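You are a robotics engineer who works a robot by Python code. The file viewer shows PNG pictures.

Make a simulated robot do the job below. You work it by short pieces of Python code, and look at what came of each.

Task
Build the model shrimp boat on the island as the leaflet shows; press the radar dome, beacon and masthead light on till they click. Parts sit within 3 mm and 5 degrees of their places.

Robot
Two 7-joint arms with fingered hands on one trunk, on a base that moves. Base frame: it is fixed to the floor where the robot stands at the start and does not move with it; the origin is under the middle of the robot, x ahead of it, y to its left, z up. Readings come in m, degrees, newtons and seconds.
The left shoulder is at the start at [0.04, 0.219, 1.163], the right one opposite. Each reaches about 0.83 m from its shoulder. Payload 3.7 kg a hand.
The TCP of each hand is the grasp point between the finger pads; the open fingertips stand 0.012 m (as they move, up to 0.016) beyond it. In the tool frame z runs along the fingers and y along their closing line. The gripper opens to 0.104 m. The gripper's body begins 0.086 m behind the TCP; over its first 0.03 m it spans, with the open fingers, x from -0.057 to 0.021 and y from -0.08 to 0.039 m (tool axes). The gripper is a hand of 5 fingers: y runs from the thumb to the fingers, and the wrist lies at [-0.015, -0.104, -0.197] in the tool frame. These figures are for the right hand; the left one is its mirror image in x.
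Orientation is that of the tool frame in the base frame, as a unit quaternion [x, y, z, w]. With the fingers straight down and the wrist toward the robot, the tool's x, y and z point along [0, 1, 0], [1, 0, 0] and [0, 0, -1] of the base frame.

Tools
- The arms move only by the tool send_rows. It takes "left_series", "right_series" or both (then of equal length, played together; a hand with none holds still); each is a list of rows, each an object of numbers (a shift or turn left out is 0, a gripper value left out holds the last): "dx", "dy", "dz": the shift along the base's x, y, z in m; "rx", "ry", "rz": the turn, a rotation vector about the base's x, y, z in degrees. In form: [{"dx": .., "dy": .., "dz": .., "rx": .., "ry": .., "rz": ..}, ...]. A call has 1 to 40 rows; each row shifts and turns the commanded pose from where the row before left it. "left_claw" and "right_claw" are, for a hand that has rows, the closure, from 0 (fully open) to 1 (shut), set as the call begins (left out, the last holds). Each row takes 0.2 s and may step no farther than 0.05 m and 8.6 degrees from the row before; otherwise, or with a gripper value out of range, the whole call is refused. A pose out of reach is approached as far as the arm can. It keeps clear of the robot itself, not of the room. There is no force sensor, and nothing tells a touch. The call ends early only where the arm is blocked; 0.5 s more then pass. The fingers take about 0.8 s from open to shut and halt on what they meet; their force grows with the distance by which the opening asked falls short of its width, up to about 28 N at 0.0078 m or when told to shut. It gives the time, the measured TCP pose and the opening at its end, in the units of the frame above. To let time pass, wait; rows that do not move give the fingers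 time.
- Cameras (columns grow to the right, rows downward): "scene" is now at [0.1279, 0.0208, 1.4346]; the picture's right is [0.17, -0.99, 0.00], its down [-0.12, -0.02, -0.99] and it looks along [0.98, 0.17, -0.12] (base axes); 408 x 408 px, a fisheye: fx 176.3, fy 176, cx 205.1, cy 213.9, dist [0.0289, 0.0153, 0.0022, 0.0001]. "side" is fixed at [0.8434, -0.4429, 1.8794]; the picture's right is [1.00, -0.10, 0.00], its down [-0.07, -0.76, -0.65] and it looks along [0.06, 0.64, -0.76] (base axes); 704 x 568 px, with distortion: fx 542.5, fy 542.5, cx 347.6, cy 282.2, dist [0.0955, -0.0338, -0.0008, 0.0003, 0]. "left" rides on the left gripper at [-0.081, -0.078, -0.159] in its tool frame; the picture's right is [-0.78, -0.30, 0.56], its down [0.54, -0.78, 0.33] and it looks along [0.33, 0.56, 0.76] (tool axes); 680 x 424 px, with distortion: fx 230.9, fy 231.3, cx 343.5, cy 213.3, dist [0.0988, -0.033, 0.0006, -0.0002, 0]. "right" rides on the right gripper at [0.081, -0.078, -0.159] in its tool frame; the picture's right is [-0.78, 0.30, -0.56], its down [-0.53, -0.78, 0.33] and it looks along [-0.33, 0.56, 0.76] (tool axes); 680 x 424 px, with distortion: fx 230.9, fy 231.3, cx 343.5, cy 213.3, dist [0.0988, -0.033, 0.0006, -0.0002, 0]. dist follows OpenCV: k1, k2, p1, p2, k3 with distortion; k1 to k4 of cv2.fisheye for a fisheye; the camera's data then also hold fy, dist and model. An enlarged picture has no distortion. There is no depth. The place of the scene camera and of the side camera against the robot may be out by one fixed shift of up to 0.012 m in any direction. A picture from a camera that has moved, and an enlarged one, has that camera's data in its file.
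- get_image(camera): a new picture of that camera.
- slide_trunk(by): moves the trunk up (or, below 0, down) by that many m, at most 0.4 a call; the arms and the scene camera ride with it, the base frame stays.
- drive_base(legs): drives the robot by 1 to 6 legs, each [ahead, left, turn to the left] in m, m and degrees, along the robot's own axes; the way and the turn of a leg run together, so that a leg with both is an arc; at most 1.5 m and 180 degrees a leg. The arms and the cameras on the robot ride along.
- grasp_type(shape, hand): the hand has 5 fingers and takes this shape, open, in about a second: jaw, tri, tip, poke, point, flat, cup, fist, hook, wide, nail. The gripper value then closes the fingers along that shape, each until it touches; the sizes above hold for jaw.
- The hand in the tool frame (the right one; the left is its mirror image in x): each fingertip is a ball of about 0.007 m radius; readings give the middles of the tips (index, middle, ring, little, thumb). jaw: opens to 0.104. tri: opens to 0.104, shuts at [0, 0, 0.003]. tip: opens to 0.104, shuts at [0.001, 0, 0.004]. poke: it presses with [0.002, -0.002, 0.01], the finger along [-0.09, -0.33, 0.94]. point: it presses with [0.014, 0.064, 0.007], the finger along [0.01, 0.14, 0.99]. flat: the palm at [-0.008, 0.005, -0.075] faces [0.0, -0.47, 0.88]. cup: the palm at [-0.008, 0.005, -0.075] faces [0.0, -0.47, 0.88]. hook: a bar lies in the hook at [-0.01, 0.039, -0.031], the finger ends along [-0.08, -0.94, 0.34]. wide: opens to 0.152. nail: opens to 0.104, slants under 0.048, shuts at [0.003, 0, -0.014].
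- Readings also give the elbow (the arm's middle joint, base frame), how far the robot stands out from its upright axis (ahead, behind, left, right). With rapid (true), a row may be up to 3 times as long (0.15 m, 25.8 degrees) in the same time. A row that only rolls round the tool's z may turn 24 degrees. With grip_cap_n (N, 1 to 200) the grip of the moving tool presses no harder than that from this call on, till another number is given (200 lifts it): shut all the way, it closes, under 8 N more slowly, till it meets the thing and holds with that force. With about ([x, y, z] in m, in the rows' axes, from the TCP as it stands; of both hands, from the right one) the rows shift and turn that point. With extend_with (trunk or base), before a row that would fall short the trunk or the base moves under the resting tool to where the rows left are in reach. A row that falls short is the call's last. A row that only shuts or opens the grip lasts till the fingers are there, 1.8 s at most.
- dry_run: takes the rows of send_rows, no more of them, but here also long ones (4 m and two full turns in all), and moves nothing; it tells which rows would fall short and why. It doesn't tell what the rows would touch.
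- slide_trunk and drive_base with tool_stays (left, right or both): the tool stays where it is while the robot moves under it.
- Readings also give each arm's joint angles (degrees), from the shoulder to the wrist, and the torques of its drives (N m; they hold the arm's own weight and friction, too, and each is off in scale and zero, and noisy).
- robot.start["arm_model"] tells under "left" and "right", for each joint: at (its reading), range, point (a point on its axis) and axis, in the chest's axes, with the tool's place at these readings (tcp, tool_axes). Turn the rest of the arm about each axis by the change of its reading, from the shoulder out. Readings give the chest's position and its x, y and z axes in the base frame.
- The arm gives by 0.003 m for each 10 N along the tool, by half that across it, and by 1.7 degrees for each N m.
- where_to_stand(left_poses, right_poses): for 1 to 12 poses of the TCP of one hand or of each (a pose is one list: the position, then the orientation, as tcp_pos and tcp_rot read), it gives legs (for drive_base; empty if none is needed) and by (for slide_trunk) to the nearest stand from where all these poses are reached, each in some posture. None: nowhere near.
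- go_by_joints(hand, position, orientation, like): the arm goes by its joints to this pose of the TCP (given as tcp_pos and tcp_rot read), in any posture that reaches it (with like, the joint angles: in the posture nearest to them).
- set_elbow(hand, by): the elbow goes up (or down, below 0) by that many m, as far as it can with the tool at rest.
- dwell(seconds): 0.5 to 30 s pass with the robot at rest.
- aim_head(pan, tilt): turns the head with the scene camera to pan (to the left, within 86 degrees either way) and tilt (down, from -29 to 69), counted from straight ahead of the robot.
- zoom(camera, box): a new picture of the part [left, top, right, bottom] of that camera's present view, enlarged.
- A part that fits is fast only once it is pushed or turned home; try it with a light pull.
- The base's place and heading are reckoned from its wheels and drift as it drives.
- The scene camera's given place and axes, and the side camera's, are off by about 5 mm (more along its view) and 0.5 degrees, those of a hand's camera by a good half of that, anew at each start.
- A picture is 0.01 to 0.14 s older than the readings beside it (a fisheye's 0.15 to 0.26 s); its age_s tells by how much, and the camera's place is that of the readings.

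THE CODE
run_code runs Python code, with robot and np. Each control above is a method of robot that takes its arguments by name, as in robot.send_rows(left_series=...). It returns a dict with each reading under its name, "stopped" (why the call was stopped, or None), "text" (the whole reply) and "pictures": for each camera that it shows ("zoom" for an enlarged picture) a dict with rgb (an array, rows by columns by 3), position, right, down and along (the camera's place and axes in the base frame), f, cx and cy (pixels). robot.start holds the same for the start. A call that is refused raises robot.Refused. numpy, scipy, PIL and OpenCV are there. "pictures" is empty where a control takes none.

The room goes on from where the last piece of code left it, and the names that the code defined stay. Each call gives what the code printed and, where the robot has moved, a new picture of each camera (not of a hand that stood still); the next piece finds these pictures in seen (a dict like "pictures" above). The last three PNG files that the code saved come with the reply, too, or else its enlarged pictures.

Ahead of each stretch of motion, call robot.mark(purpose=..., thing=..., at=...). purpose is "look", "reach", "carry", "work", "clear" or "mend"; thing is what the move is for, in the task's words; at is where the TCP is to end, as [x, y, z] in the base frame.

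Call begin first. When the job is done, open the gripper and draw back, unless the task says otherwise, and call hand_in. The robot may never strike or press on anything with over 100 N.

Request:
begin()

```text
The code runs in /workdir/runs/start0.
time_s: 0.0
left_tcp_pos: [0.425, 0.416, 1.2511]
left_tcp_rot: [0.707, 0.708, 0.0, 0.001]
left_gripper_width: 0.1036
left_shape: jaw
left_fingertips: [[-0.006, 0.0577, 0.0029], [0.0109, 0.0588, 0.0039], [0.0282, 0.0601, 0.0], [0.043, 0.0573, -0.0191], [0.0006, -0.059, 0.0016]]
left_joint angles: [-5.2, 116.4, 36.5, 92.3, 109.0, -80.8, 17.7]
left_joint torques: [5.57, 9.59, 4.38, -3.0, -0.14, 0.99, 0.02]
left_elbow: [0.0686, 0.496, 1.3127]
right_tcp_pos: [0.4271, -0.0123, 1.2999]
right_tcp_rot: [0.707, 0.707, -0.001, 0.0]
right_gripper_width: 0.1034
right_shape: jaw
right_fingertips: [[0.0058, 0.0578, 0.0041], [-0.0112, 0.0596, 0.0041], [-0.0279, 0.0587, -0.0004], [-0.0431, 0.0575, -0.0192], [-0.0003, -0.0593, 0.0019]]
right_joint angles: [139.6, 17.2, -89.3, 85.3, -78.4, 95.3, -111.3]
right_joint torques: [10.11, 0.6, 4.31, -2.18, -0.72, -0.37, -0.01]
right_elbow: [0.2402, -0.2921, 1.3957]
trunk travel left (down, up): [-0.4, 0.071]
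robot x, y, heading: [0.0012, 0.0013, 0.0]
stands out: [0.503, 0.344, 0.572, 0.353]
chest position: [0.0015, 0.0023, 1.1625]
chest axes: [[1.0, 0.0, -0.0012], [0.0, 1.0, -0.0017], [0.0012, 0.0017, 1.0]]
head pan, tilt: [9.8, 6.8]
at 0 s; pictures: scene, right, left, side
```

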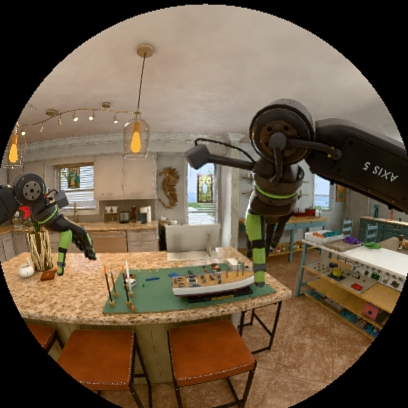

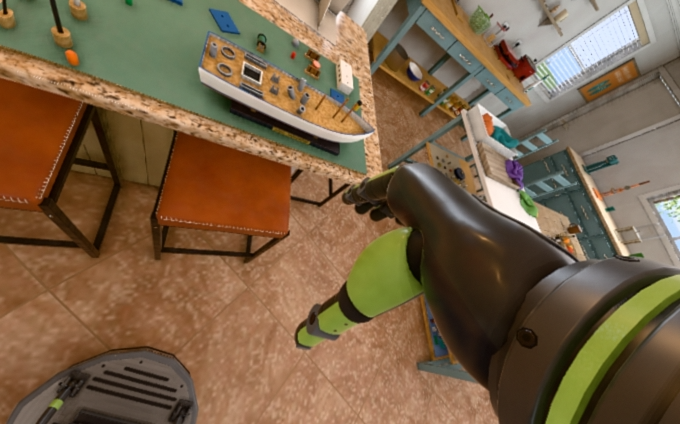

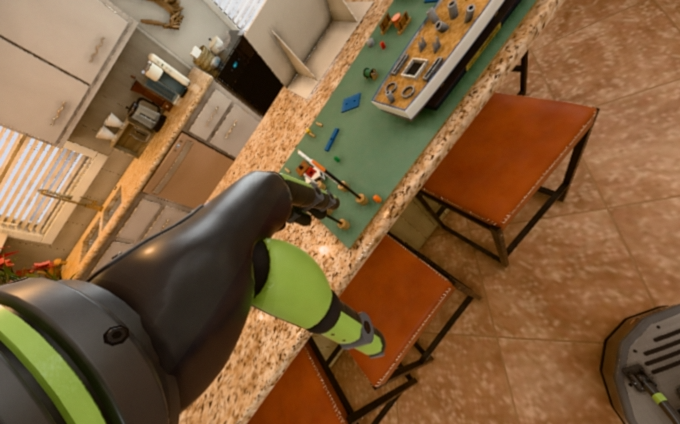

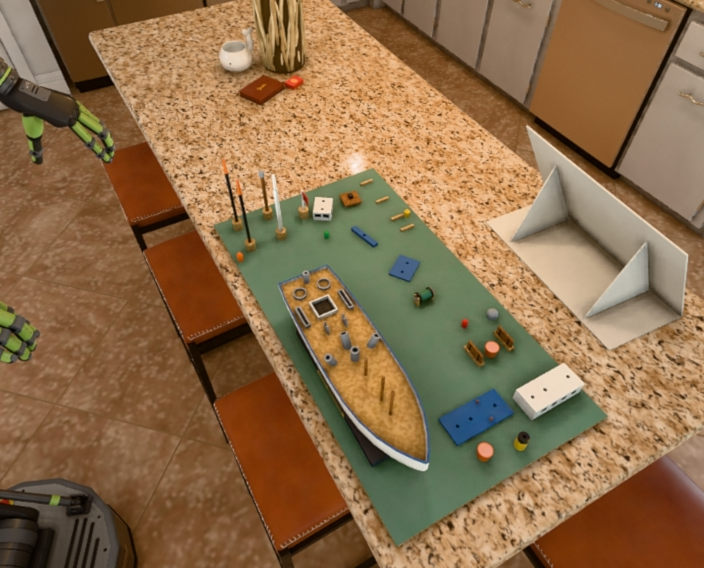

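```python
import numpy as np, cv2, json
from PIL import Image
print(robot.start.keys())
print(robot.start['arm_model'])
def save(p, name):
    Image.fromarray(np.asarray(p['rgb']).astype(np.uint8)).save(name)
r=robot.zoom(camera='scene', box=[140,200,260,320]); p=r['pictures']['zoom']; save(p,'a.png'); print(p['rgb'].shape, {k:v for k,v in p.items() if k!='rgb'})
r=robot.zoom(camera='side', box=[470,110,700,360]); p=r['pictures']['zoom']; save(p,'b.png'); print(p['rgb'].shape)
r=robot.zoom(camera='left', box=[220,0,420,130]); p=r['pictures']['zoom']; save(p,'c.png'); print(p['rgb'].shape)
print(r['text'])
```

```text
dict_keys(['stopped', 'text', 'time_s', 'left_tcp_pos', 'left_tcp_rot', 'left_gripper_width', 'left_shape', 'left_fingertips', 'left_joint angles', 'left_joint torques', 'left_elbow', 'right_tcp_pos', 'right_tcp_rot', 'right_gripper_width', 'right_shape', 'right_fingertips', 'right_joint angles', 'right_joint torques', 'right_elbow', 'trunk travel left (down, up)', 'robot x, y, heading', 'stands out', 'chest position', 'chest axes', 'head pan, tilt', 'pictures', 'arm_model'])
{'left': {'at': [-5.23, 116.36, 36.48, 92.31, 109.02, -80.83, 17.73], 'range': [[-66.0, 170.0], [-23.0, 147.0], [-147.0, 147.0], [2.0, 144.0], [-164.0, 164.0], [-115.0, 115.0], [-172.0, 172.0]], 'point': [[0.0386, 0.1486, 0.0009], [0.0386, 0.2171, 0.001], [0.0424, 0.3023, 0.0432], [0.0682, 0.4958, 0.1509], [0.149, 0.4853, 0.2013], [0.3176, 0.4255, 0.2888], [0.3507, 0.4256, 0.245]], 'axis': [[0.0, -1.0, -0.0017], [0.9959, 0.0002, -0.09], [-0.04, -0.8953, -0.4438], [0.5273, 0.3584, -0.7704], [-0.8464, 0.3007, -0.4395], [-0.2419, -0.9524, -0.1856], [-0.6031, -0.0023, 0.7976]], 'slides': [False, False, False, False, False, False, False], 'tcp': [0.4224, 0.411, 0.0917], 'tool_axes': [[-0.0011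, 1.0, 0.002], [1.0, 0.0011, 0.0016], [0.0016, 0.002, -1.0]]}, 'right': {'at': [139.56, 17.22, -89.29, 85.28, -78.37, 95.32, -111.29], 'range': [[-66.0, 170.0], [-23.0, 147.0], [-147.0, 147.0], [2.0, 144.0], [-164.0, 164.0], [-115.0, 115.0], [-172.0, 172.0]], 'point': [[0.0386, -0.1526, 0.0004], [0.0386, -0.2211, 0.0003], [0.0975, -0.2494, 0.0695], [0.2385, -0.2963, 0.2356], [0.2723, -0.217, 0.2773], [0.3186, -0.0324, 0.3359], [0.3518, -0.0323, 0.292]], 'axis': [[0.0, -1.0, -0.0017], [0.7618, 0.0011, -0.6478], [0.6187, -0.2973, 0.7272], [-0.7642, -0.013, 0.6449], [0.2326, 0.927, 0.2942], [-0.7434, 0.3645, -0.5608], [0.6029, 0.002, -0.7978]], 'slides': [False, False, False, False, False, False, False], 'tcp': [0.4233, -0.0169, 0.1388], 'tool_axes': [[0.0, 1.0, 0.0025], [1.0, 0.0, 0.0013], [0.0013, 0.0025, -1.0]]}}
(408, 408, 3) {'position': array([0.1279, 0.0208, 1.4346]), 'right': array([ 0.1705, -0.9854,  0.0015]), 'down': array([-0.1181, -0.0219, -0.9928]), 'along': array([ 0.9783,  0.1691, -0.1201]), 'f': 512.0, 'cx': 222.5, 'cy': 43.0, 'age_s': 0.229}
(570, 704, 3)
(423, 680, 3)
3.49 times; it has an f, cx and cy of its own
at 0 s; pictures: a.png, b.png, c.png
```

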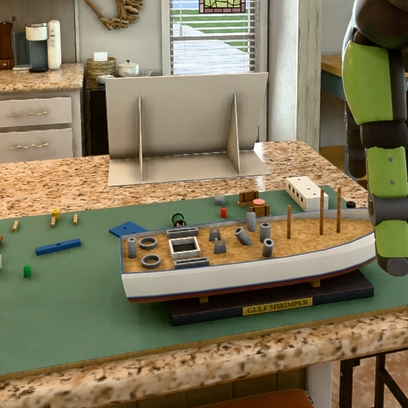

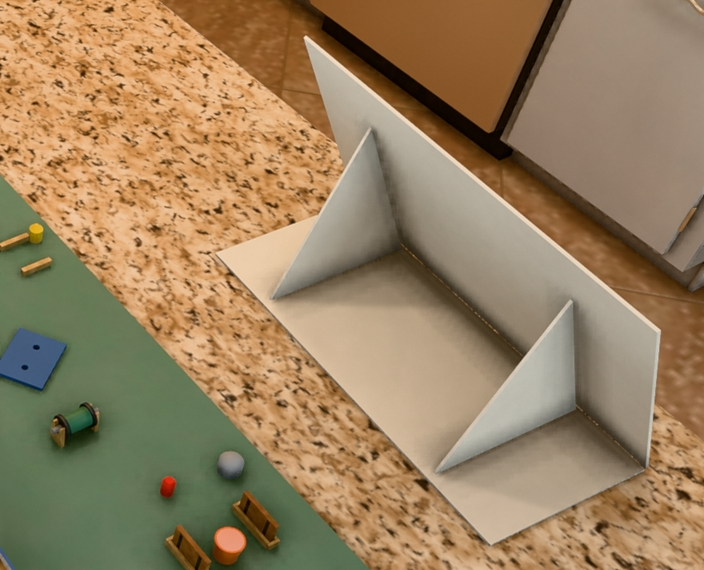

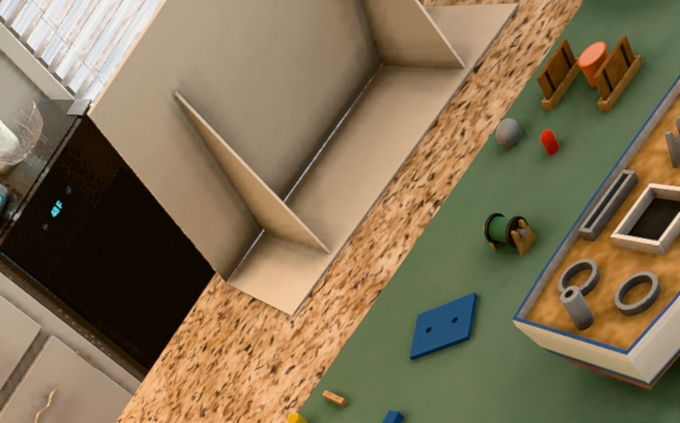

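```python
for c,p in robot.start['pictures'].items(): print(c,{k:v for k,v in p.items() if k!='rgb'})
def Z(cam, box, name=None):
    r=robot.zoom(camera=cam, box=box); p=r['pictures']['zoom']
    if name: save(p,name)
    return p
zs1=Z('side',[205,145,435,330],'a.png')
zs2=Z('side',[260,250,490,480],'b.png')
zs3=Z('side',[400,270,620,480],'c.png')
```

```text
scene {'position': array([0.1279, 0.0208, 1.4346]), 'right': array([ 0.1705, -0.9854,  0.0015]), 'down': array([-0.1181, -0.0219, -0.9928]), 'along': array([ 0.9783,  0.1691, -0.1201]), 'f': 176.3, 'cx': 205.1, 'cy': 213.9, 'fy': 176.0, 'dist': array([0.0289, 0.0153, 0.0022, 0.0001]), 'model': 'fisheye', 'age_s': 0.229}
right {'position': array([0.3488, 0.0678, 1.4596]), 'right': array([ 0.2966, -0.7745,  0.5587]), 'down': array([-0.7762, -0.5363, -0.3315]), 'along': array([ 0.5563, -0.3353, -0.7603]), 'f': 230.9, 'cx': 343.5, 'cy': 213.3, 'fy': 231.3, 'dist': array([ 0.0988, -0.033 ,  0.0006, -0.0002,  0.    ]), 'model': 'radial', 'age_s': 0.054}
left {'position': array([0.3474, 0.3358, 1.4112]), 'right': array([-0.297 , -0.7775, -0.5542]), 'down': array([-0.7774,  0.534 , -0.3325]), 'along': array([ 0.5545,  0.3321, -0.763 ]), 'f': 230.9, 'cx': 343.5, 'cy': 213.3, 'fy': 231.3, 'dist': array([ 0.0988, -0.033 ,  0.0006, -0.0002,  0.    ]), 'model': 'radial', 'age_s': 0.024}
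side {'position': array([ 0.8434, -0.4429,  1.8794]), 'right': array([ 0.9954, -0.0955,  0.    ]), 'down': array([-0.0729, -0.7599, -0.646 ]), 'along': array([ 0.0617,  0.643 , -0.7634]), 'f': 542.5, 'cx': 347.6, 'cy': 282.2, 'fy': 542.5, 'dist': array([ 0.0955, -0.0338, -0.0008,  0.0003,  0.    ]), 'model': 'radial', 'age_s': 0.028}
at 0 s; pictures: a.png, b.png, c.png
```

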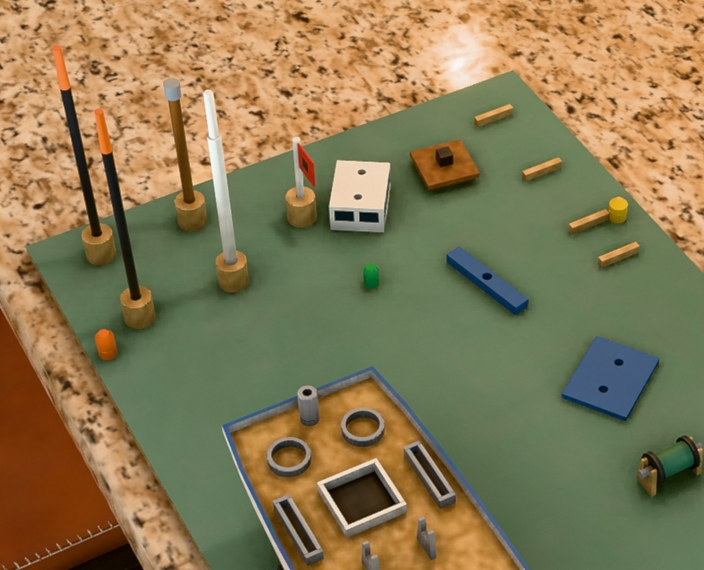

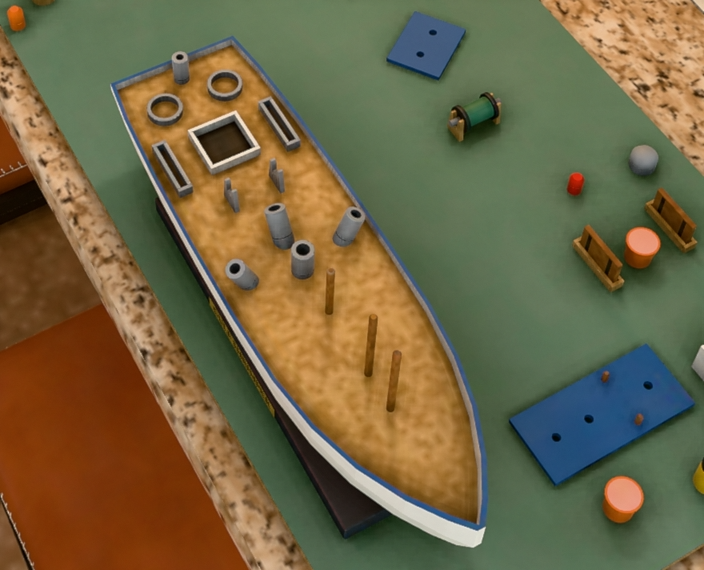

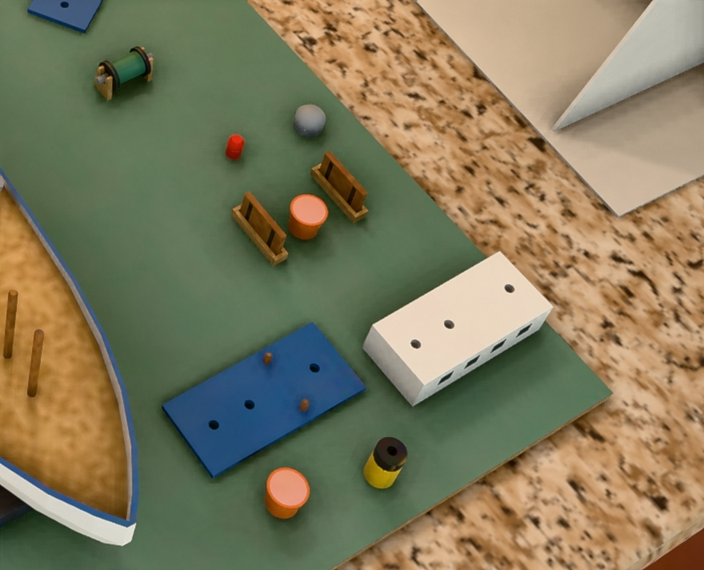

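```python
def Rcam(p): return np.array([p['right'],p['down'],p['along']],float)  # rows
def Kcam(p): return np.array([[p['f'],0,p['cx']],[0,p.get('fy',p['f']),p['cy']],[0,0,1.]])
def ray(p,uv):
    uv=np.array(uv,float).reshape(1,1,2); K=Kcam(p); m=p.get('model')
    if m=='fisheye':
        x=(uv[0,0,0]-K[0,2])/K[0,0]; y=(uv[0,0,1]-K[1,2])/K[1,1]; td=np.hypot(x,y); k=p['dist']; t=td
        for _ in range(20):
            t-= (t*(1+k[0]*t**2+k[1]*t**4+k[2]*t**6+k[3]*t**8)-td)/(1+3*k[0]*t**2+5*k[1]*t**4+7*k[2]*t**6+9*k[3]*t**8)
        d=np.array([np.sin(t)*x/max(td,1e-9),np.sin(t)*y/max(td,1e-9),np.cos(t)])
    elif m=='radial':
        q=cv2.undistortPointsIter(uv,K,np.array(p['dist'],float),None,None,(3,50,1e-9))[0,0]; d=np.array([q[0],q[1],1.])
    else:
        d=np.array([(uv[0,0,0]-K[0,2])/K[0,0],(uv[0,0,1]-K[1,2])/K[1,1],1.])
    d=Rcam(p).T@d
    return np.array(p['position'],float), d/np.linalg.norm(d)
def proj(p,X):
    X=np.atleast_2d(np.array(X,float)); c=(X-p['position'])@Rcam(p).T; K=Kcam(p); m=p.get('model')
    if m=='fisheye':
        r=np.hypot(c[:,0],c[:,1]); t=np.arctan2(r,c[:,2]); k=p['dist']; td=t*(1+k[0]*t**2+k[1]*t**4+k[2]*t**6+k[3]*t**8)
        uv=np.stack([K[0,0]*td*c[:,0]/r+K[0,2],K[1,1]*td*c[:,1]/r+K[1,2]],1)
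    elif m=='radial':
        uv=cv2.projectPoints(c.reshape(-1,1,3),np.zeros(3),np.zeros(3),K,np.array(p['dist'],float))[0].reshape(-1,2)
    else:
        uv=np.stack([K[0,0]*c[:,0]/c[:,2]+K[0,2],K[1,1]*c[:,1]/c[:,2]+K[1,2]],1)
    return uv if len(uv)>1 else uv[0]
def onz(p,uv,z):
    o,d=ray(p,uv); return o+d*(z-o[2])/d[2]
def tri(obs):
    A=np.zeros((3,3)); b=np.zeros(3); rs=[ray(p,uv) for p,uv in obs]
    for o,d in rs:
        M=np.eye(3)-np.outer(d,d); A+=M; b+=M@o
    X=np.linalg.solve(A,b)
    return X,[float(np.linalg.norm(np.cross(X-o,d))) for o,d in rs]
np.set_printoptions(precision=4,suppress=True,linewidth=160)
P0=robot.start['pictures']
print(tri([(P0['side'],(401,545)),(P0['right'],(366,174))]))
print(tri([(P0['side'],(215,224)),(P0['left'],(350,248)),(P0['scene'],(103,314))]))
print(tri([(P0['side'],(404,267)),(P0['left'],(351,102)),(P0['right'],(223,21))]))
for n,uv in dict(mat1=(401,545),mat2=(215,224),mat3=(373,169),mat4=(606,419),isl_fl=(89,35),isl_near=(378,567),isl_r=(530,541),isl_r2=(703,432),far1=(330,0),far2=(530,165),st1=(488,222),st2=(609,348),st3=(683,316)).items():
    print(n,onz(P0['side'],uv,0.92))
```

```text
(array([ 0.9528, -0.199 ,  0.9138]), [0.0025846142171863265, 0.002584614217186462])
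(array([0.6062, 0.5675, 0.9246]), [0.011561021541009728, 0.005719577382127579, 0.008827716242623258])
(array([1.0518, 0.3847, 0.9303]), [0.005609743313938408, 0.006293053502263627, 0.005485906947878953])
mat1 [ 0.9537 -0.1985  0.92  ]
mat2 [0.6055 0.5891 0.92  ]
mat3 [1.0313 0.7713 0.92  ]
mat4 [ 1.3703 -0.0153  0.92  ]
isl_fl [0.1114 1.6044 0.92  ]
isl_near [ 0.9124 -0.2262  0.92  ]
isl_r [ 1.1624 -0.2098  0.92  ]
isl_r2 [ 1.5312 -0.0531  0.92  ]
far1 [0.9914 1.8329 0.92  ]
far2 [1.4673 0.7421 0.92  ]
st1 [1.2943 0.5301 0.92  ]
st2 [1.4403 0.1365 0.92  ]
st3 [1.6256 0.202  0.92  ]
at 0 s; pictures: none, as the robot has not moved
```

```python
a=Z('scene',[200,190,408,398],'a.png')
b=Z('right',[330,0,680,230],'b.png')
c=Z('right',[0,60,420,424],'c.png')
print({k:v for k,v in a.items() if k!='rgb'})
```

```text
{'position': array([0.1279, 0.0208, 1.4346]), 'right': array([ 0.1705, -0.9854,  0.0015]), 'down': array([-0.1181, -0.0219, -0.9928]), 'along': array([ 0.9783,  0.1691, -0.1201]), 'f': 172.1, 'cx': 38.8, 'cy': 38.8, 'age_s': 0.229}
at 0 s; pictures: a.png, b.png, c.png
```

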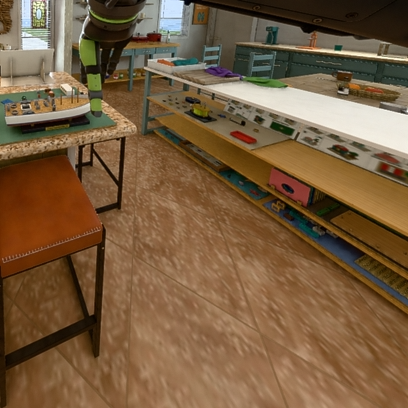

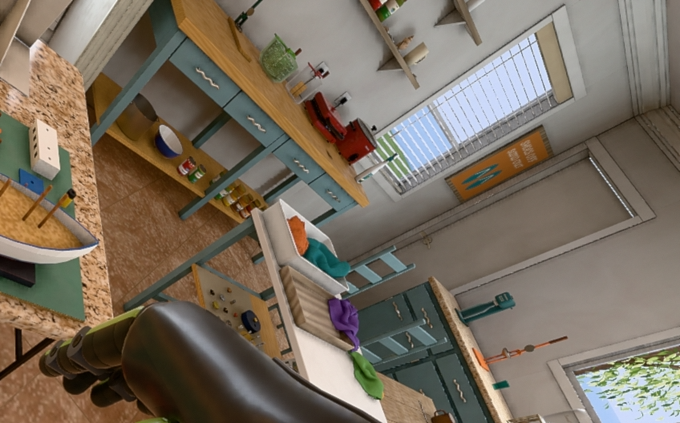

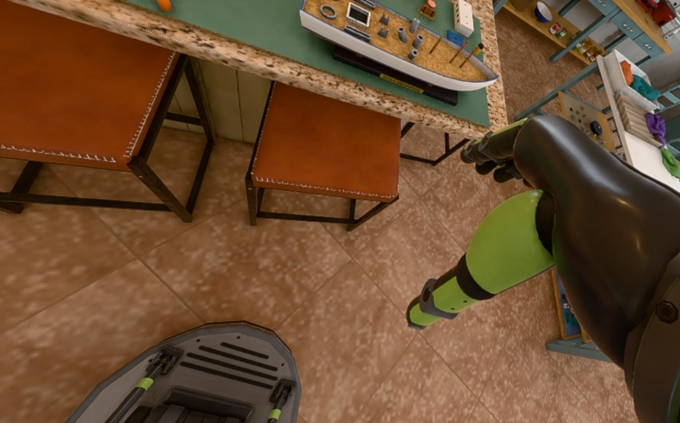

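```python
def ortho(p, z, xr, yr, res, ang=0., origin=(0,0)):
    # picture: up = +a (first axis), left = +b
    a=np.arange(xr[1],xr[0],-res); b=np.arange(yr[1],yr[0],-res)
    B,A=np.meshgrid(b,a); c,s=np.cos(np.radians(ang)),np.sin(np.radians(ang))
    X=np.stack([origin[0]+A*c-B*s,origin[1]+A*s+B*c,np.full_like(A,z)],-1).reshape(-1,3)
    cc=(X-p['position'])@Rcam(p).T
    m=p.get('model')
    if m=='radial':
        x=cc[:,0]/cc[:,2]; y=cc[:,1]/cc[:,2]; r2=x*x+y*y; k=p['dist']; f=1+k[0]*r2+k[1]*r2*r2
        uv=np.stack([p['f']*(x*f+2*k[2]*x*y+k[3]*(r2+2*x*x))+p['cx'],p['fy']*(y*f+k[2]*(r2+2*y*y)+2*k[3]*x*y)+p['cy']],1)
        bad=(cc[:,2]<0.01)|(r2>3.2)
    else:
        uv=proj(p,X); bad=(cc[:,2]<(-0.2 if m=='fisheye' else 0.01))
    uv[bad]=-10
    uv=uv.reshape(A.shape+(2,)).astype(np.float32)
    return cv2.remap(np.asarray(p['rgb']).astype(np.uint8),uv[...,0],uv[...,1],cv2.INTER_CUBIC)
def grid(im,xr,yr,res,step,fmt='%.1f',col=(255,255,0)):
    im=im.copy(); ov=im.copy()
    for a in np.arange(np.ceil(xr[0]/step)*step,xr[1],step):
        r=int(round((xr[1]-a)/res)); cv2.line(ov,(0,r),(im.shape[1],r),col,1)
    for b in np.arange(np.ceil(yr[0]/step)*step,yr[1],step):
        r=int(round((yr[1]-b)/res)); cv2.line(ov,(r,0),(r,im.shape[0]),col,1)
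    im=cv2.addWeighted(ov,0.3,im,0.7,0)
    for a in np.arange(np.ceil(xr[0]/step)*step,xr[1],step):
        r=int(round((xr[1]-a)/res)); cv2.putText(im,fmt%a,(2,r-2),0,0.4,(255,255,255),1)
    for b in np.arange(np.ceil(yr[0]/step)*step,yr[1],step):
        r=int(round((yr[1]-b)/res)); cv2.putText(im,fmt%b,(r+2,12),0,0.4,(255,255,255),1)
    return im
ANG=23.8
xr=(-0.6,3.6); yr=(-2.8,1.4)
Image.fromarray(grid(ortho(P0['scene'],0,xr,yr,0.005,ANG),xr,yr,0.005,0.5)).save('a.png')
Image.fromarray(grid(ortho(P0['right'],0,xr,yr,0.005,ANG),xr,yr,0.005,0.5)).save('b.png')
Image.fromarray(grid(ortho(P0['side'],0,xr,(-1,3.2),0.005,ANG),xr,(-1,3.2),0.005,0.5)).save('c.png')
```

```text
at 0 s; pictures: a.png, b.png, c.png
```

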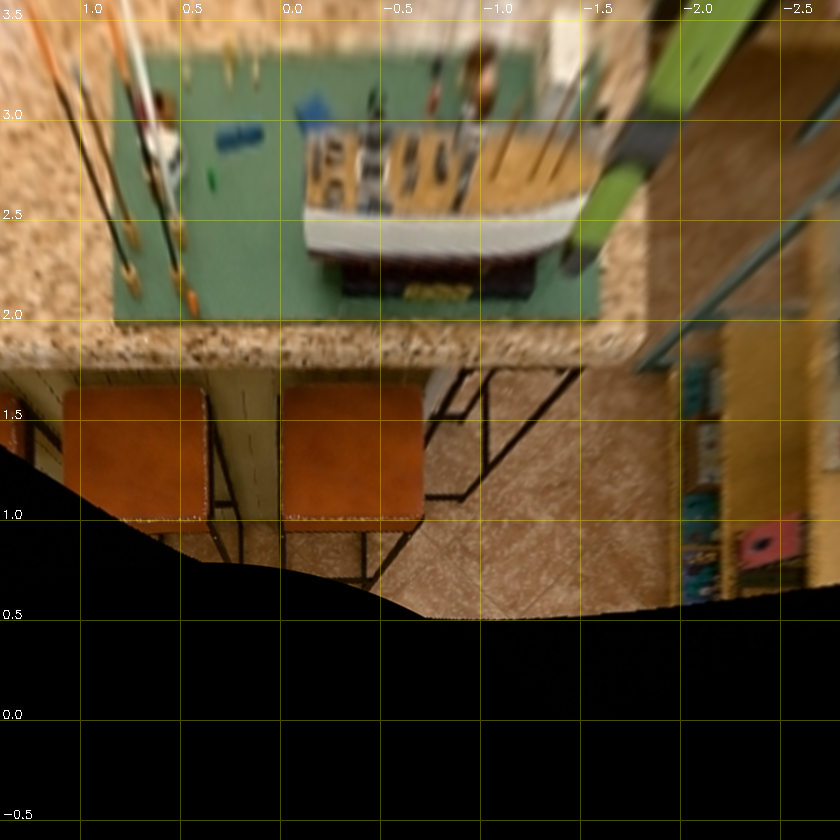

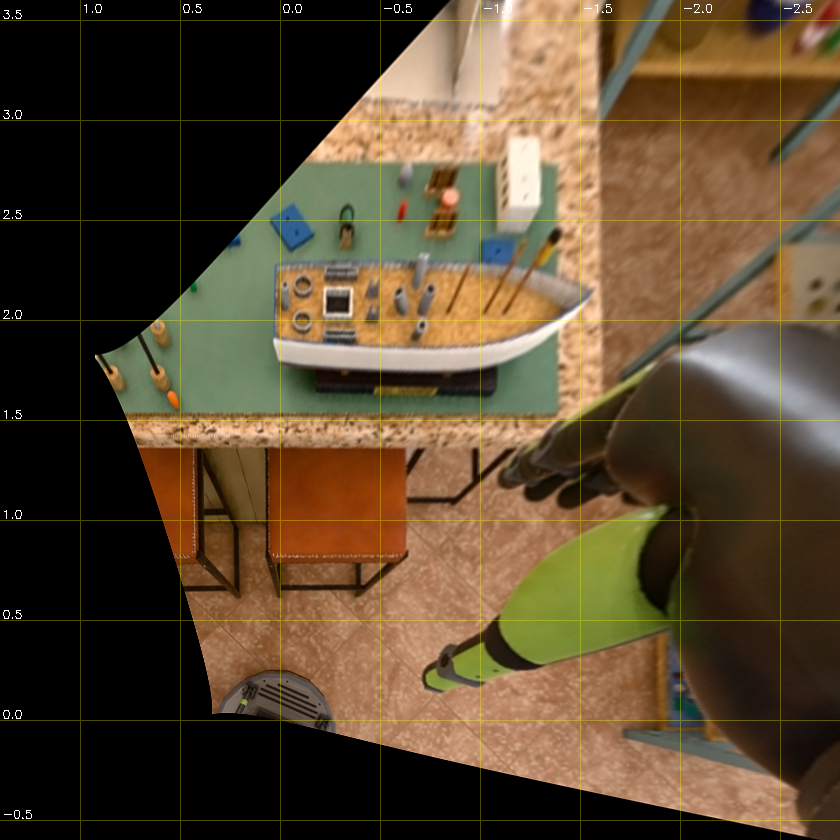

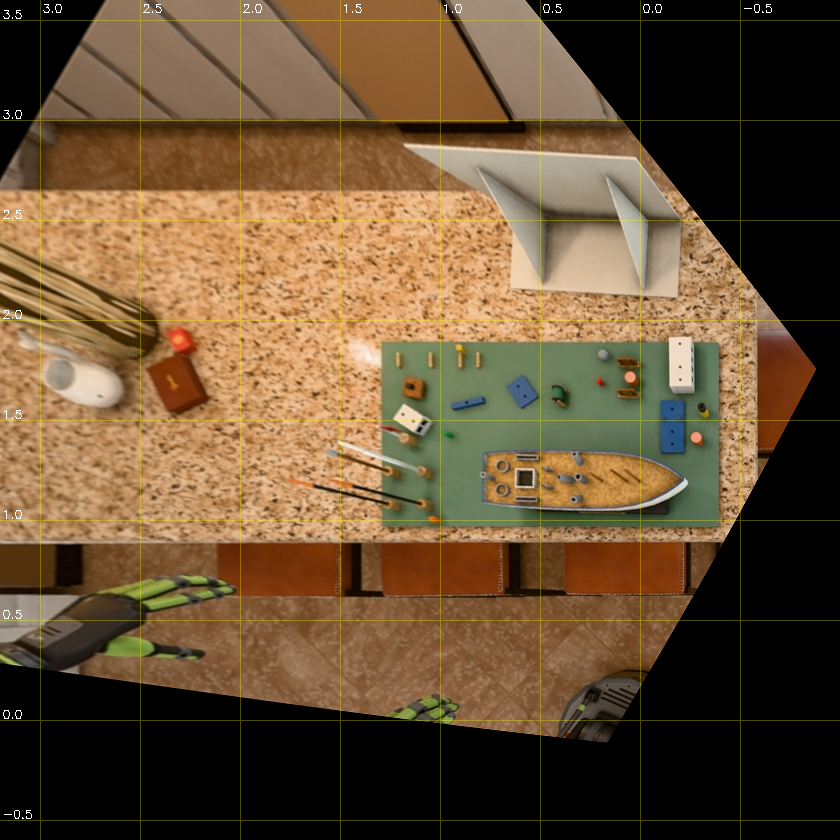

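```python
zs0=Z('side',[200,140,620,560])
xr=(0.7,1.35); yr=(-0.7,0.36)
Image.fromarray(grid(ortho(zs0,0.922,xr,yr,0.0008,ANG),xr,yr,0.0008,0.1)).save('a.png')
zb=Z('side',[0,430,170,568],'b.png')
zc=Z('left',[560,280,680,424],'c.png')
```

```text
at 0 s; pictures: a.png, b.png, c.png
```

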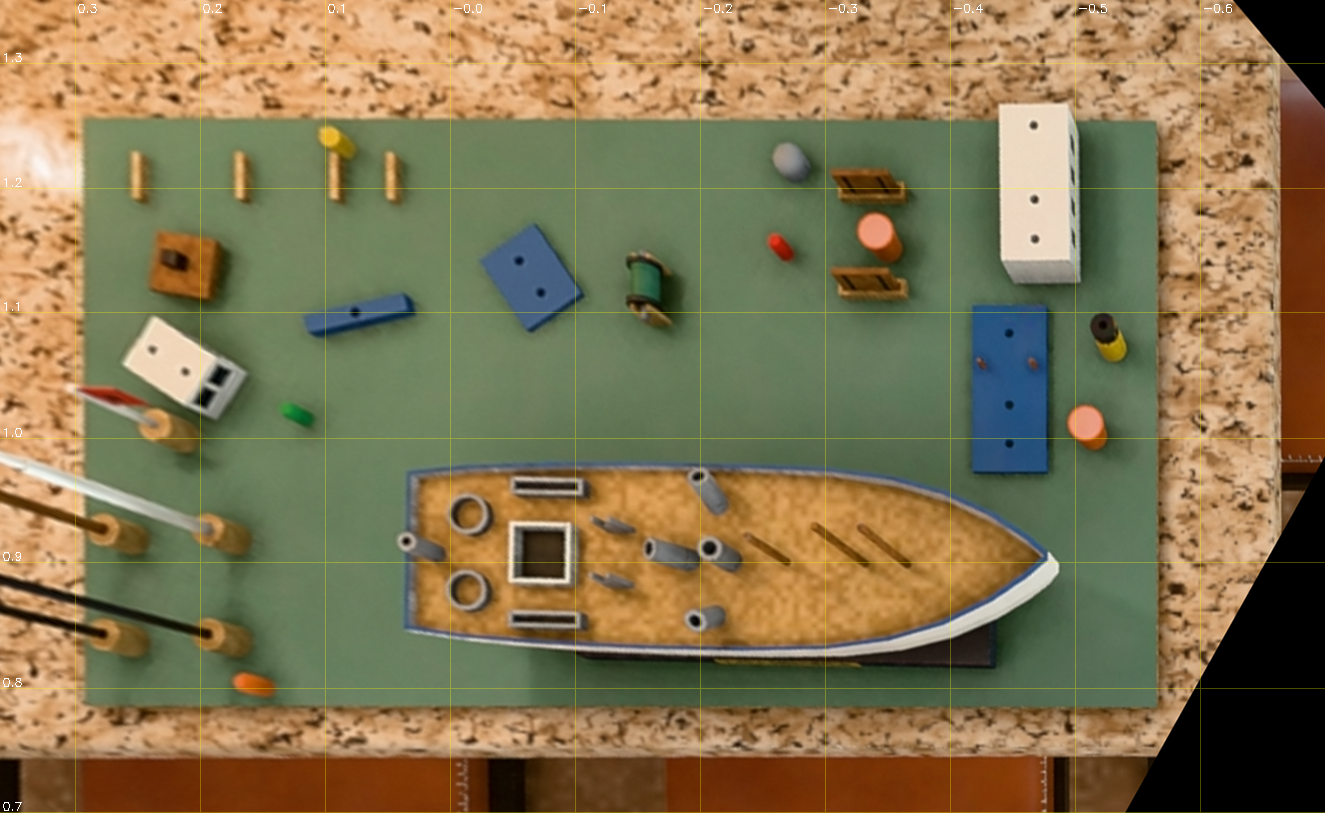

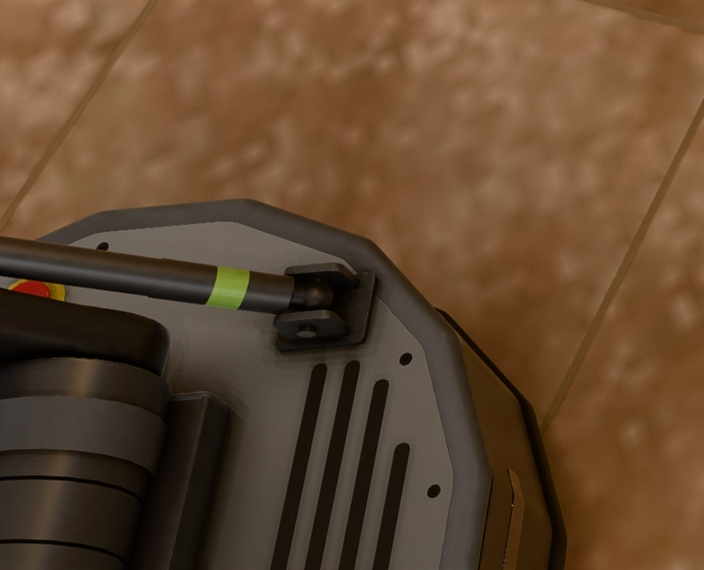

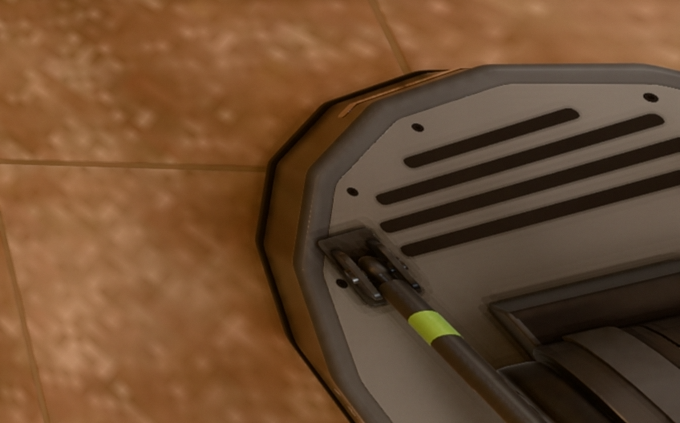

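```python
print('bolt1',tri([(zb,(405,359)),(zc,(352,191))]))
print('bolt2',tri([(zb,(433,491)),(zc,(418,127))]))
for uv in [(100,212),(245,200),(372,242),(445,320),(490,475)]: print('rim',onz(zb,uv,0.30))
for uv in [(440,308),(530,400),(566,530)]: print('low',onz(zb,uv,0.05),onz(zb,uv,0.12))
for uv in [(412,72),(325,104),(272,163),(257,243),(290,340)]: print('lowL',onz(zc,uv,0.05),onz(zc,uv,0.12))
ca,sa=np.cos(np.radians(ANG)),np.sin(np.radians(ANG))
def toI(X): X=np.array(X,float); return np.array([X[0]*ca+X[1]*sa,-X[0]*sa+X[1]*ca]+list(X[2:]))
def toB(X): X=np.array(X,float); return np.array([X[0]*ca-X[1]*sa,X[0]*sa+X[1]*ca]+list(X[2:]))
X,e=tri([(P0['side'],(214,402)),(P0['right'],(156,218))]); print(toI(X),e)
X,e=tri([(P0['side'],(277,552)),(P0['right'],(289,231))]); print(toI(X),e)
from scipy.spatial.transform import Rotation as Rot
Rdown=np.array([[0,1,0],[1,0,0],[0,0,-1.]]).T
def Rz(a): return Rot.from_euler('z',a,degrees=True).as_matrix()
def Ry(a): return Rot.from_euler('y',a,degrees=True).as_matrix()
def Rx(a): return Rot.from_euler('x',a,degrees=True).as_matrix()
def quat(R): return Rot.from_matrix(R).as_quat()
for x in (0.65,0.7,0.72,0.75,0.78,0.8,0.85,0.9):
    for tilt in (0,20,40):
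        r=robot.where_to_stand(right_poses=[[x,-0.2,0.93]+list(quat(Ry(-tilt)@Rdown))])
        print(x,tilt,r['text'][:200])
```

```text
bolt1 (array([0.1897, 0.1306, 0.2526]), [0.005931676958254547, 0.005931676958254476])
bolt2 (array([0.2242, 0.0424, 0.2524]), [0.005994619544781394, 0.005994619544781421])
rim [-0.0153  0.237   0.3   ]
rim [0.0829 0.236  0.3   ]
rim [0.1768 0.1977 0.3   ]
rim [0.2363 0.1393 0.3   ]
rim [0.2828 0.0366 0.3   ]
low [0.1346 0.2412 0.05  ] [0.1617 0.215  0.12  ]
low [0.2155 0.1643 0.05  ] [0.2395 0.1411 0.12  ]
low [0.2562 0.0684 0.05  ] [0.2786 0.0488 0.12  ]
lowL [ 0.2502 -0.0509  0.05  ] [ 0.2552 -0.031   0.12  ]
lowL [0.2479 0.0473 0.05  ] [0.253  0.0621 0.12  ]
lowL [0.2066 0.1418 0.05  ] [0.2139 0.1518 0.12  ]
lowL [0.1332 0.2167 0.05  ] [0.1442 0.2229 0.12  ]
lowL [0.0364 0.255  0.05  ] [0.0524 0.2592 0.12  ]
[ 0.6199 -0.0023  0.6234] [0.003281077081817291, 0.0032810770818172885]
[ 0.6235 -0.3956  0.6354] [0.004689927844370601, 0.004689927844370749]
0.65 0 legs: [[0.075, 0.0, 0.0]]
by: 0.0
0.65 20 legs: []
by: 0.0
0.65 40 legs: []
by: 0.0
0.7 0 legs: [[0.075, 0.0, 0.0]]
by: 0.0
0.7 20 legs: [[0.075, 0.0, 0.0]]
by: 0.0
0.7 40 legs: []
by: 0.0
0.72 0 legs: [[0.15, 0.0, 0.0]]
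by: 0.0
0.72 20 legs: [[0.075, 0.0, 0.0]]
by: 0.0
0.72 40 legs: []
by: -0.1
0.75 0 legs: [[0.15, 0.0, 0.0]]
by: 0.0
0.75 20 legs: [[0.075, 0.0, 0.0]]
by: 0.0
0.75 40 legs: [[0.075, 0.0, 0.0]]
by: 0.0
0.78 0 legs: [[0.15, 0.0, 0.0]]
by: 0.0
0.78 20 legs: [[0.15, 0.0, 0.0]]
by: 0.0
0.78 40 legs: [[0.075, 0.0, 0.0]]
by: 0.0
0.8 0 legs: [[0.225, 0.0, 0.0]]
by: 0.0
0.8 20 legs: [[0.15, 0.0, 0.0]]
by: 0.0
0.8 40 legs: [[0.075, 0.0, 0.0]]
by: -0.1
0.85 0 legs: [[0.225, 0.0, 0.0]]
by: 0.0
0.85 20 legs: [[0.225, 0.0, 0.0]]
by: 0.0
0.85 40 legs: [[0.15, 0.0, 0.0]]
by: 0.0
0.9 0 legs: [[0.3, 0.0, 0.0]]
by: 0.0
0.9 20 legs: [[0.225, 0.0, 0.0]]
by: 0.0
0.9 40 legs: [[0.225, 0.0, 0.0]]
by: 0.0
at 0 s; pictures: scene, side
```

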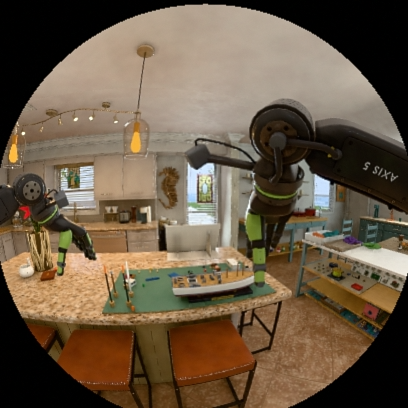

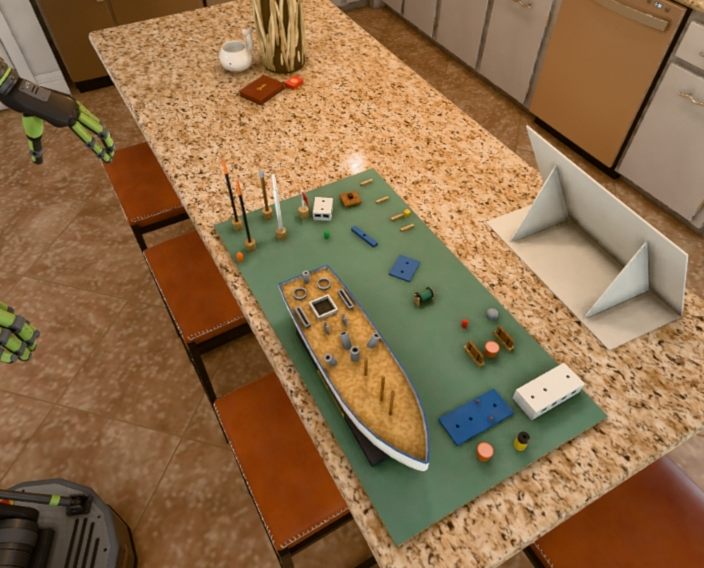

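```python
X,e=tri([(P0['side'],(527,125)),(P0['left'],(246,33))]); print('leaflet top',toI(X),e)
def twist(p0,p1):
    # poses (x,y,heading deg) in one frame -> leg
    th=np.radians(p1[2]-p0[2]); h=np.radians(p0[2]); d=np.array([p1[0]-p0[0],p1[1]-p0[1]])
    d=np.array([[np.cos(h),np.sin(h)],[-np.sin(h),np.cos(h)]])@d
    if abs(th)>1e-6:
        V=np.array([[np.sin(th),-(1-np.cos(th))],[1-np.cos(th),np.sin(th)]])/th; d=np.linalg.solve(V,d)
    return [float(d[0]),float(d[1]),float(np.degrees(th))]
def poseB(n,t,h): b=toB([n,t]); return (b[0],b[1],h+ANG)
def ride(pose,loc):
    h=np.radians(pose[2]); return [float(pose[0]+loc[0]*np.cos(h)-loc[1]*np.sin(h)),float(pose[1]+loc[0]*np.sin(h)+loc[1]*np.cos(h)),float(loc[2])]
p0=tuple(robot.start['robot x, y, heading']); p1=poseB(0.68,-1.28,0)
leg=twist(p0,p1); print(leg,p1)
robot.mark(purpose='look',thing='leaflet',at=ride(p1,[0.427,-0.012,1.3]))
r=robot.drive_base(legs=[leg]); print(r['text'])
```

```text
leaflet top [ 1.426  -0.0459  1.1875] [0.00727759880717006, 0.007277598807169688]
[0.9345899280110267, -1.121341764032325, 23.8] (np.float64(1.1387105534689401), np.float64(-0.8967375733281505), 23.8)
time_s: 7.8
left_tcp_pos: [1.3797, -0.3412, 1.2511]
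left_tcp_rot: [0.541, 0.841, -0.002, 0.0]
left_gripper_width: 0.1036
left_shape: jaw
left_fingertips: [[-0.006, 0.0577, 0.0029], [0.0109, 0.0588, 0.0039], [0.0282, 0.0601, 0.0], [0.043, 0.0573, -0.0191], [0.0006, -0.059, 0.0016]]
left_joint angles: [-5.3, 116.4, 36.5, 92.2, 109.1, -80.8, 17.7]
left_joint torques: [5.86, 9.03, 4.08, -3.15, -0.18, 0.91, -0.03]
left_elbow: [1.0237, -0.4156, 1.3126]
right_tcp_pos: [1.5575, -0.7291, 1.3]
right_tcp_rot: [0.542, 0.841, -0.002, 0.0]
right_gripper_width: 0.1034
right_shape: jaw
right_fingertips: [[0.0058, 0.0578, 0.0041], [-0.0112, 0.0596, 0.0041], [-0.0279, 0.0587, -0.0004], [-0.0431, 0.0575, -0.0192], [-0.0003, -0.0593, 0.0019]]
right_joint angles: [139.5, 17.2, -89.3, 85.2, -78.3, 95.4, -111.4]
right_joint torques: [9.83, 0.25, 4.01, -2.12, -0.6, -0.35, 0.01]
right_elbow: [1.5059, -1.0636, 1.3971]
trunk travel left (down, up): [-0.4, 0.071]
robot x, y, heading: [1.1658, -0.8959, 24.6]
stands out: [0.503, 0.344, 0.571, 0.353]
chest position: [1.1644, -0.8936, 1.1623]
chest axes: [[0.9103, 0.4139, -0.0014], [-0.4139, 0.9103, -0.0015], [0.0007, 0.0019, 1.0]]
head pan, tilt: [9.8, 6.8]
at 8 s; pictures: scene, right, left, side
```

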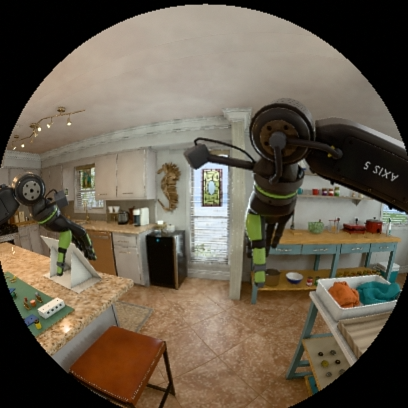

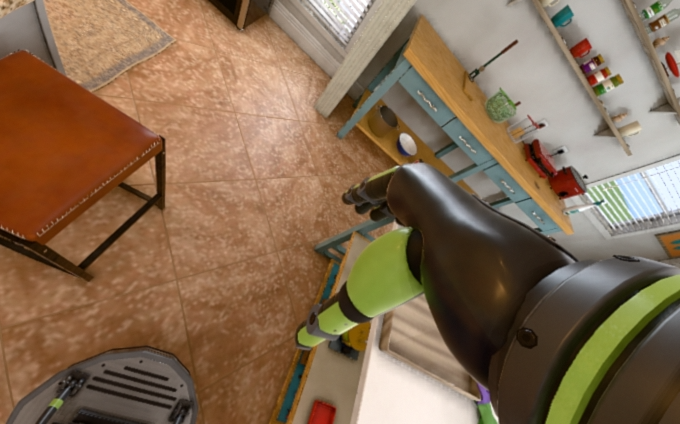

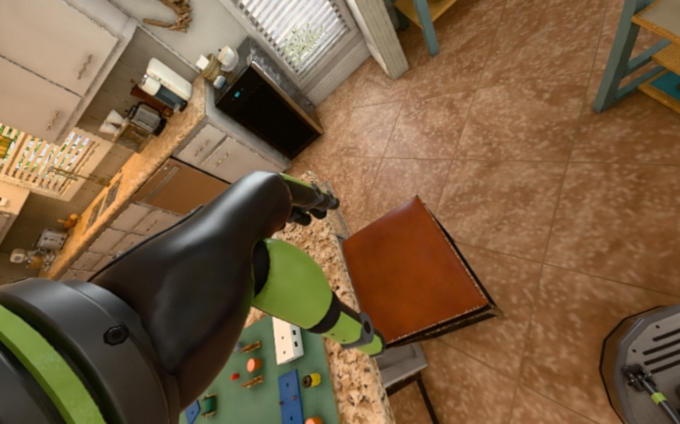

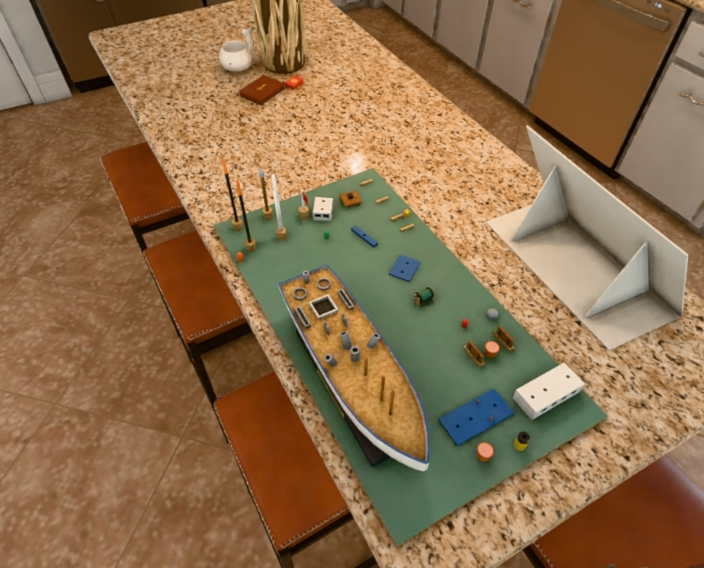

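```python
P1=dict(seen)
xr=(0.2,3.6); yr=(-2.4,0.6)
Image.fromarray(grid(ortho(P1['scene'],0,xr,yr,0.005,ANG),xr,yr,0.005,0.2)).save('a.png')
Image.fromarray(grid(ortho(P1['right'],0,xr,yr,0.005,ANG),xr,yr,0.005,0.2)).save('b.png')
Image.fromarray(grid(ortho(P1['left'],0,xr,yr,0.005,ANG),xr,yr,0.005,0.2)).save('c.png')
print(toI(r['robot x, y, heading'][:2]))
X,e=tri([(P1['scene'],(310,293)),(P1['right'],(378,244))]); print(toI(X),e)
```

```text
[ 0.7051 -1.2902]
[ 1.2805 -1.4758  1.1406] [0.02474336968882371, 0.02474336968882357]
at 8 s; pictures: a.png, b.png, c.png
```

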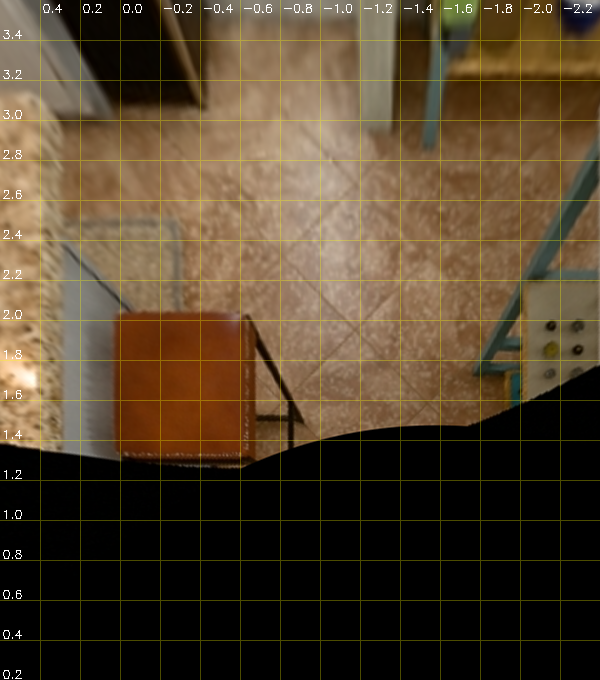

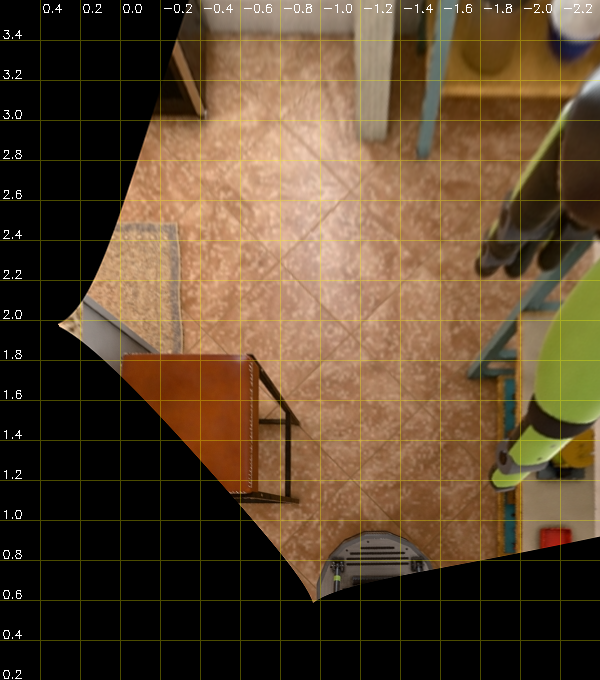

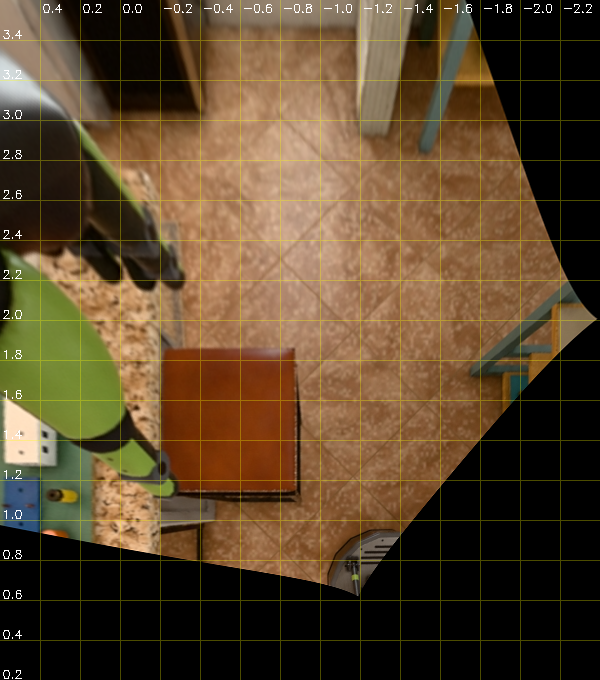

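```python
p0=tuple(r['robot x, y, heading']); p1=poseB(1.70,-1.30,0); p2=poseB(2.13,-0.63,132)
legs=[twist(p0,p1),twist(p1,p2)]; print(legs)
robot.mark(purpose='look',thing='leaflet',at=ride(p2,[0.427,-0.012,1.3]))
r=robot.drive_base(legs=legs); print(r['stopped'],r['robot x, y, heading'])
r=robot.aim_head(pan=22,tilt=30); print(r['text'])
```

```text
[[0.9947914291984482, -0.01677991379741394, -0.8000000000000007], [0.9923172452182878, -0.1517038010395144, 132.0]]
None [2.2088, 0.2968, 153.5]
time_s: 20.9
left_tcp_pos: [1.6427, 0.1148, 1.2515]
left_tcp_rot: [-0.526, 0.851, 0.0, 0.001]
left_gripper_width: 0.1036
left_shape: jaw
left_fingertips: [[-0.006, 0.0577, 0.0029], [0.0109, 0.0588, 0.0039], [0.0282, 0.0601, 0.0], [0.043, 0.0573, -0.0191], [0.0006, -0.059, 0.0016]]
left_joint angles: [-5.3, 116.4, 36.5, 92.2, 109.1, -80.8, 17.7]
left_joint torques: [5.47, 9.59, 4.32, -3.2, -0.16, 1.02, -0.01]
left_elbow: [1.9229, -0.1195, 1.311]
right_tcp_pos: [1.8314, 0.497, 1.2996]
right_tcp_rot: [-0.525, 0.851, -0.001, 0.001]
right_gripper_width: 0.1034
right_shape: jaw
right_fingertips: [[0.0058, 0.0578, 0.0041], [-0.0112, 0.0596, 0.0041], [-0.0279, 0.0587, -0.0004], [-0.0431, 0.0575, -0.0192], [-0.0003, -0.0593, 0.0019]]
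right_joint angles: [139.5, 17.2, -89.3, 85.2, -78.4, 95.4, -111.4]
right_joint torques: [10.25, 0.4, 3.98, -2.39, -0.66, -0.33, -0.03]
right_elbow: [2.1257, 0.6642, 1.4012]
trunk travel left (down, up): [-0.4, 0.071]
robot x, y, heading: [2.2088, 0.2969, 153.5]
stands out: [0.503, 0.344, 0.572, 0.353]
chest position: [2.2067, 0.2943, 1.1625]
chest axes: [[-0.8941, 0.4478, -0.0012], [-0.4478, -0.8941, -0.0017], [-0.0019, -0.001, 1.0]]
head pan, tilt: [22.1, 29.9]
at 21 s; pictures: scene, right, left, side
```

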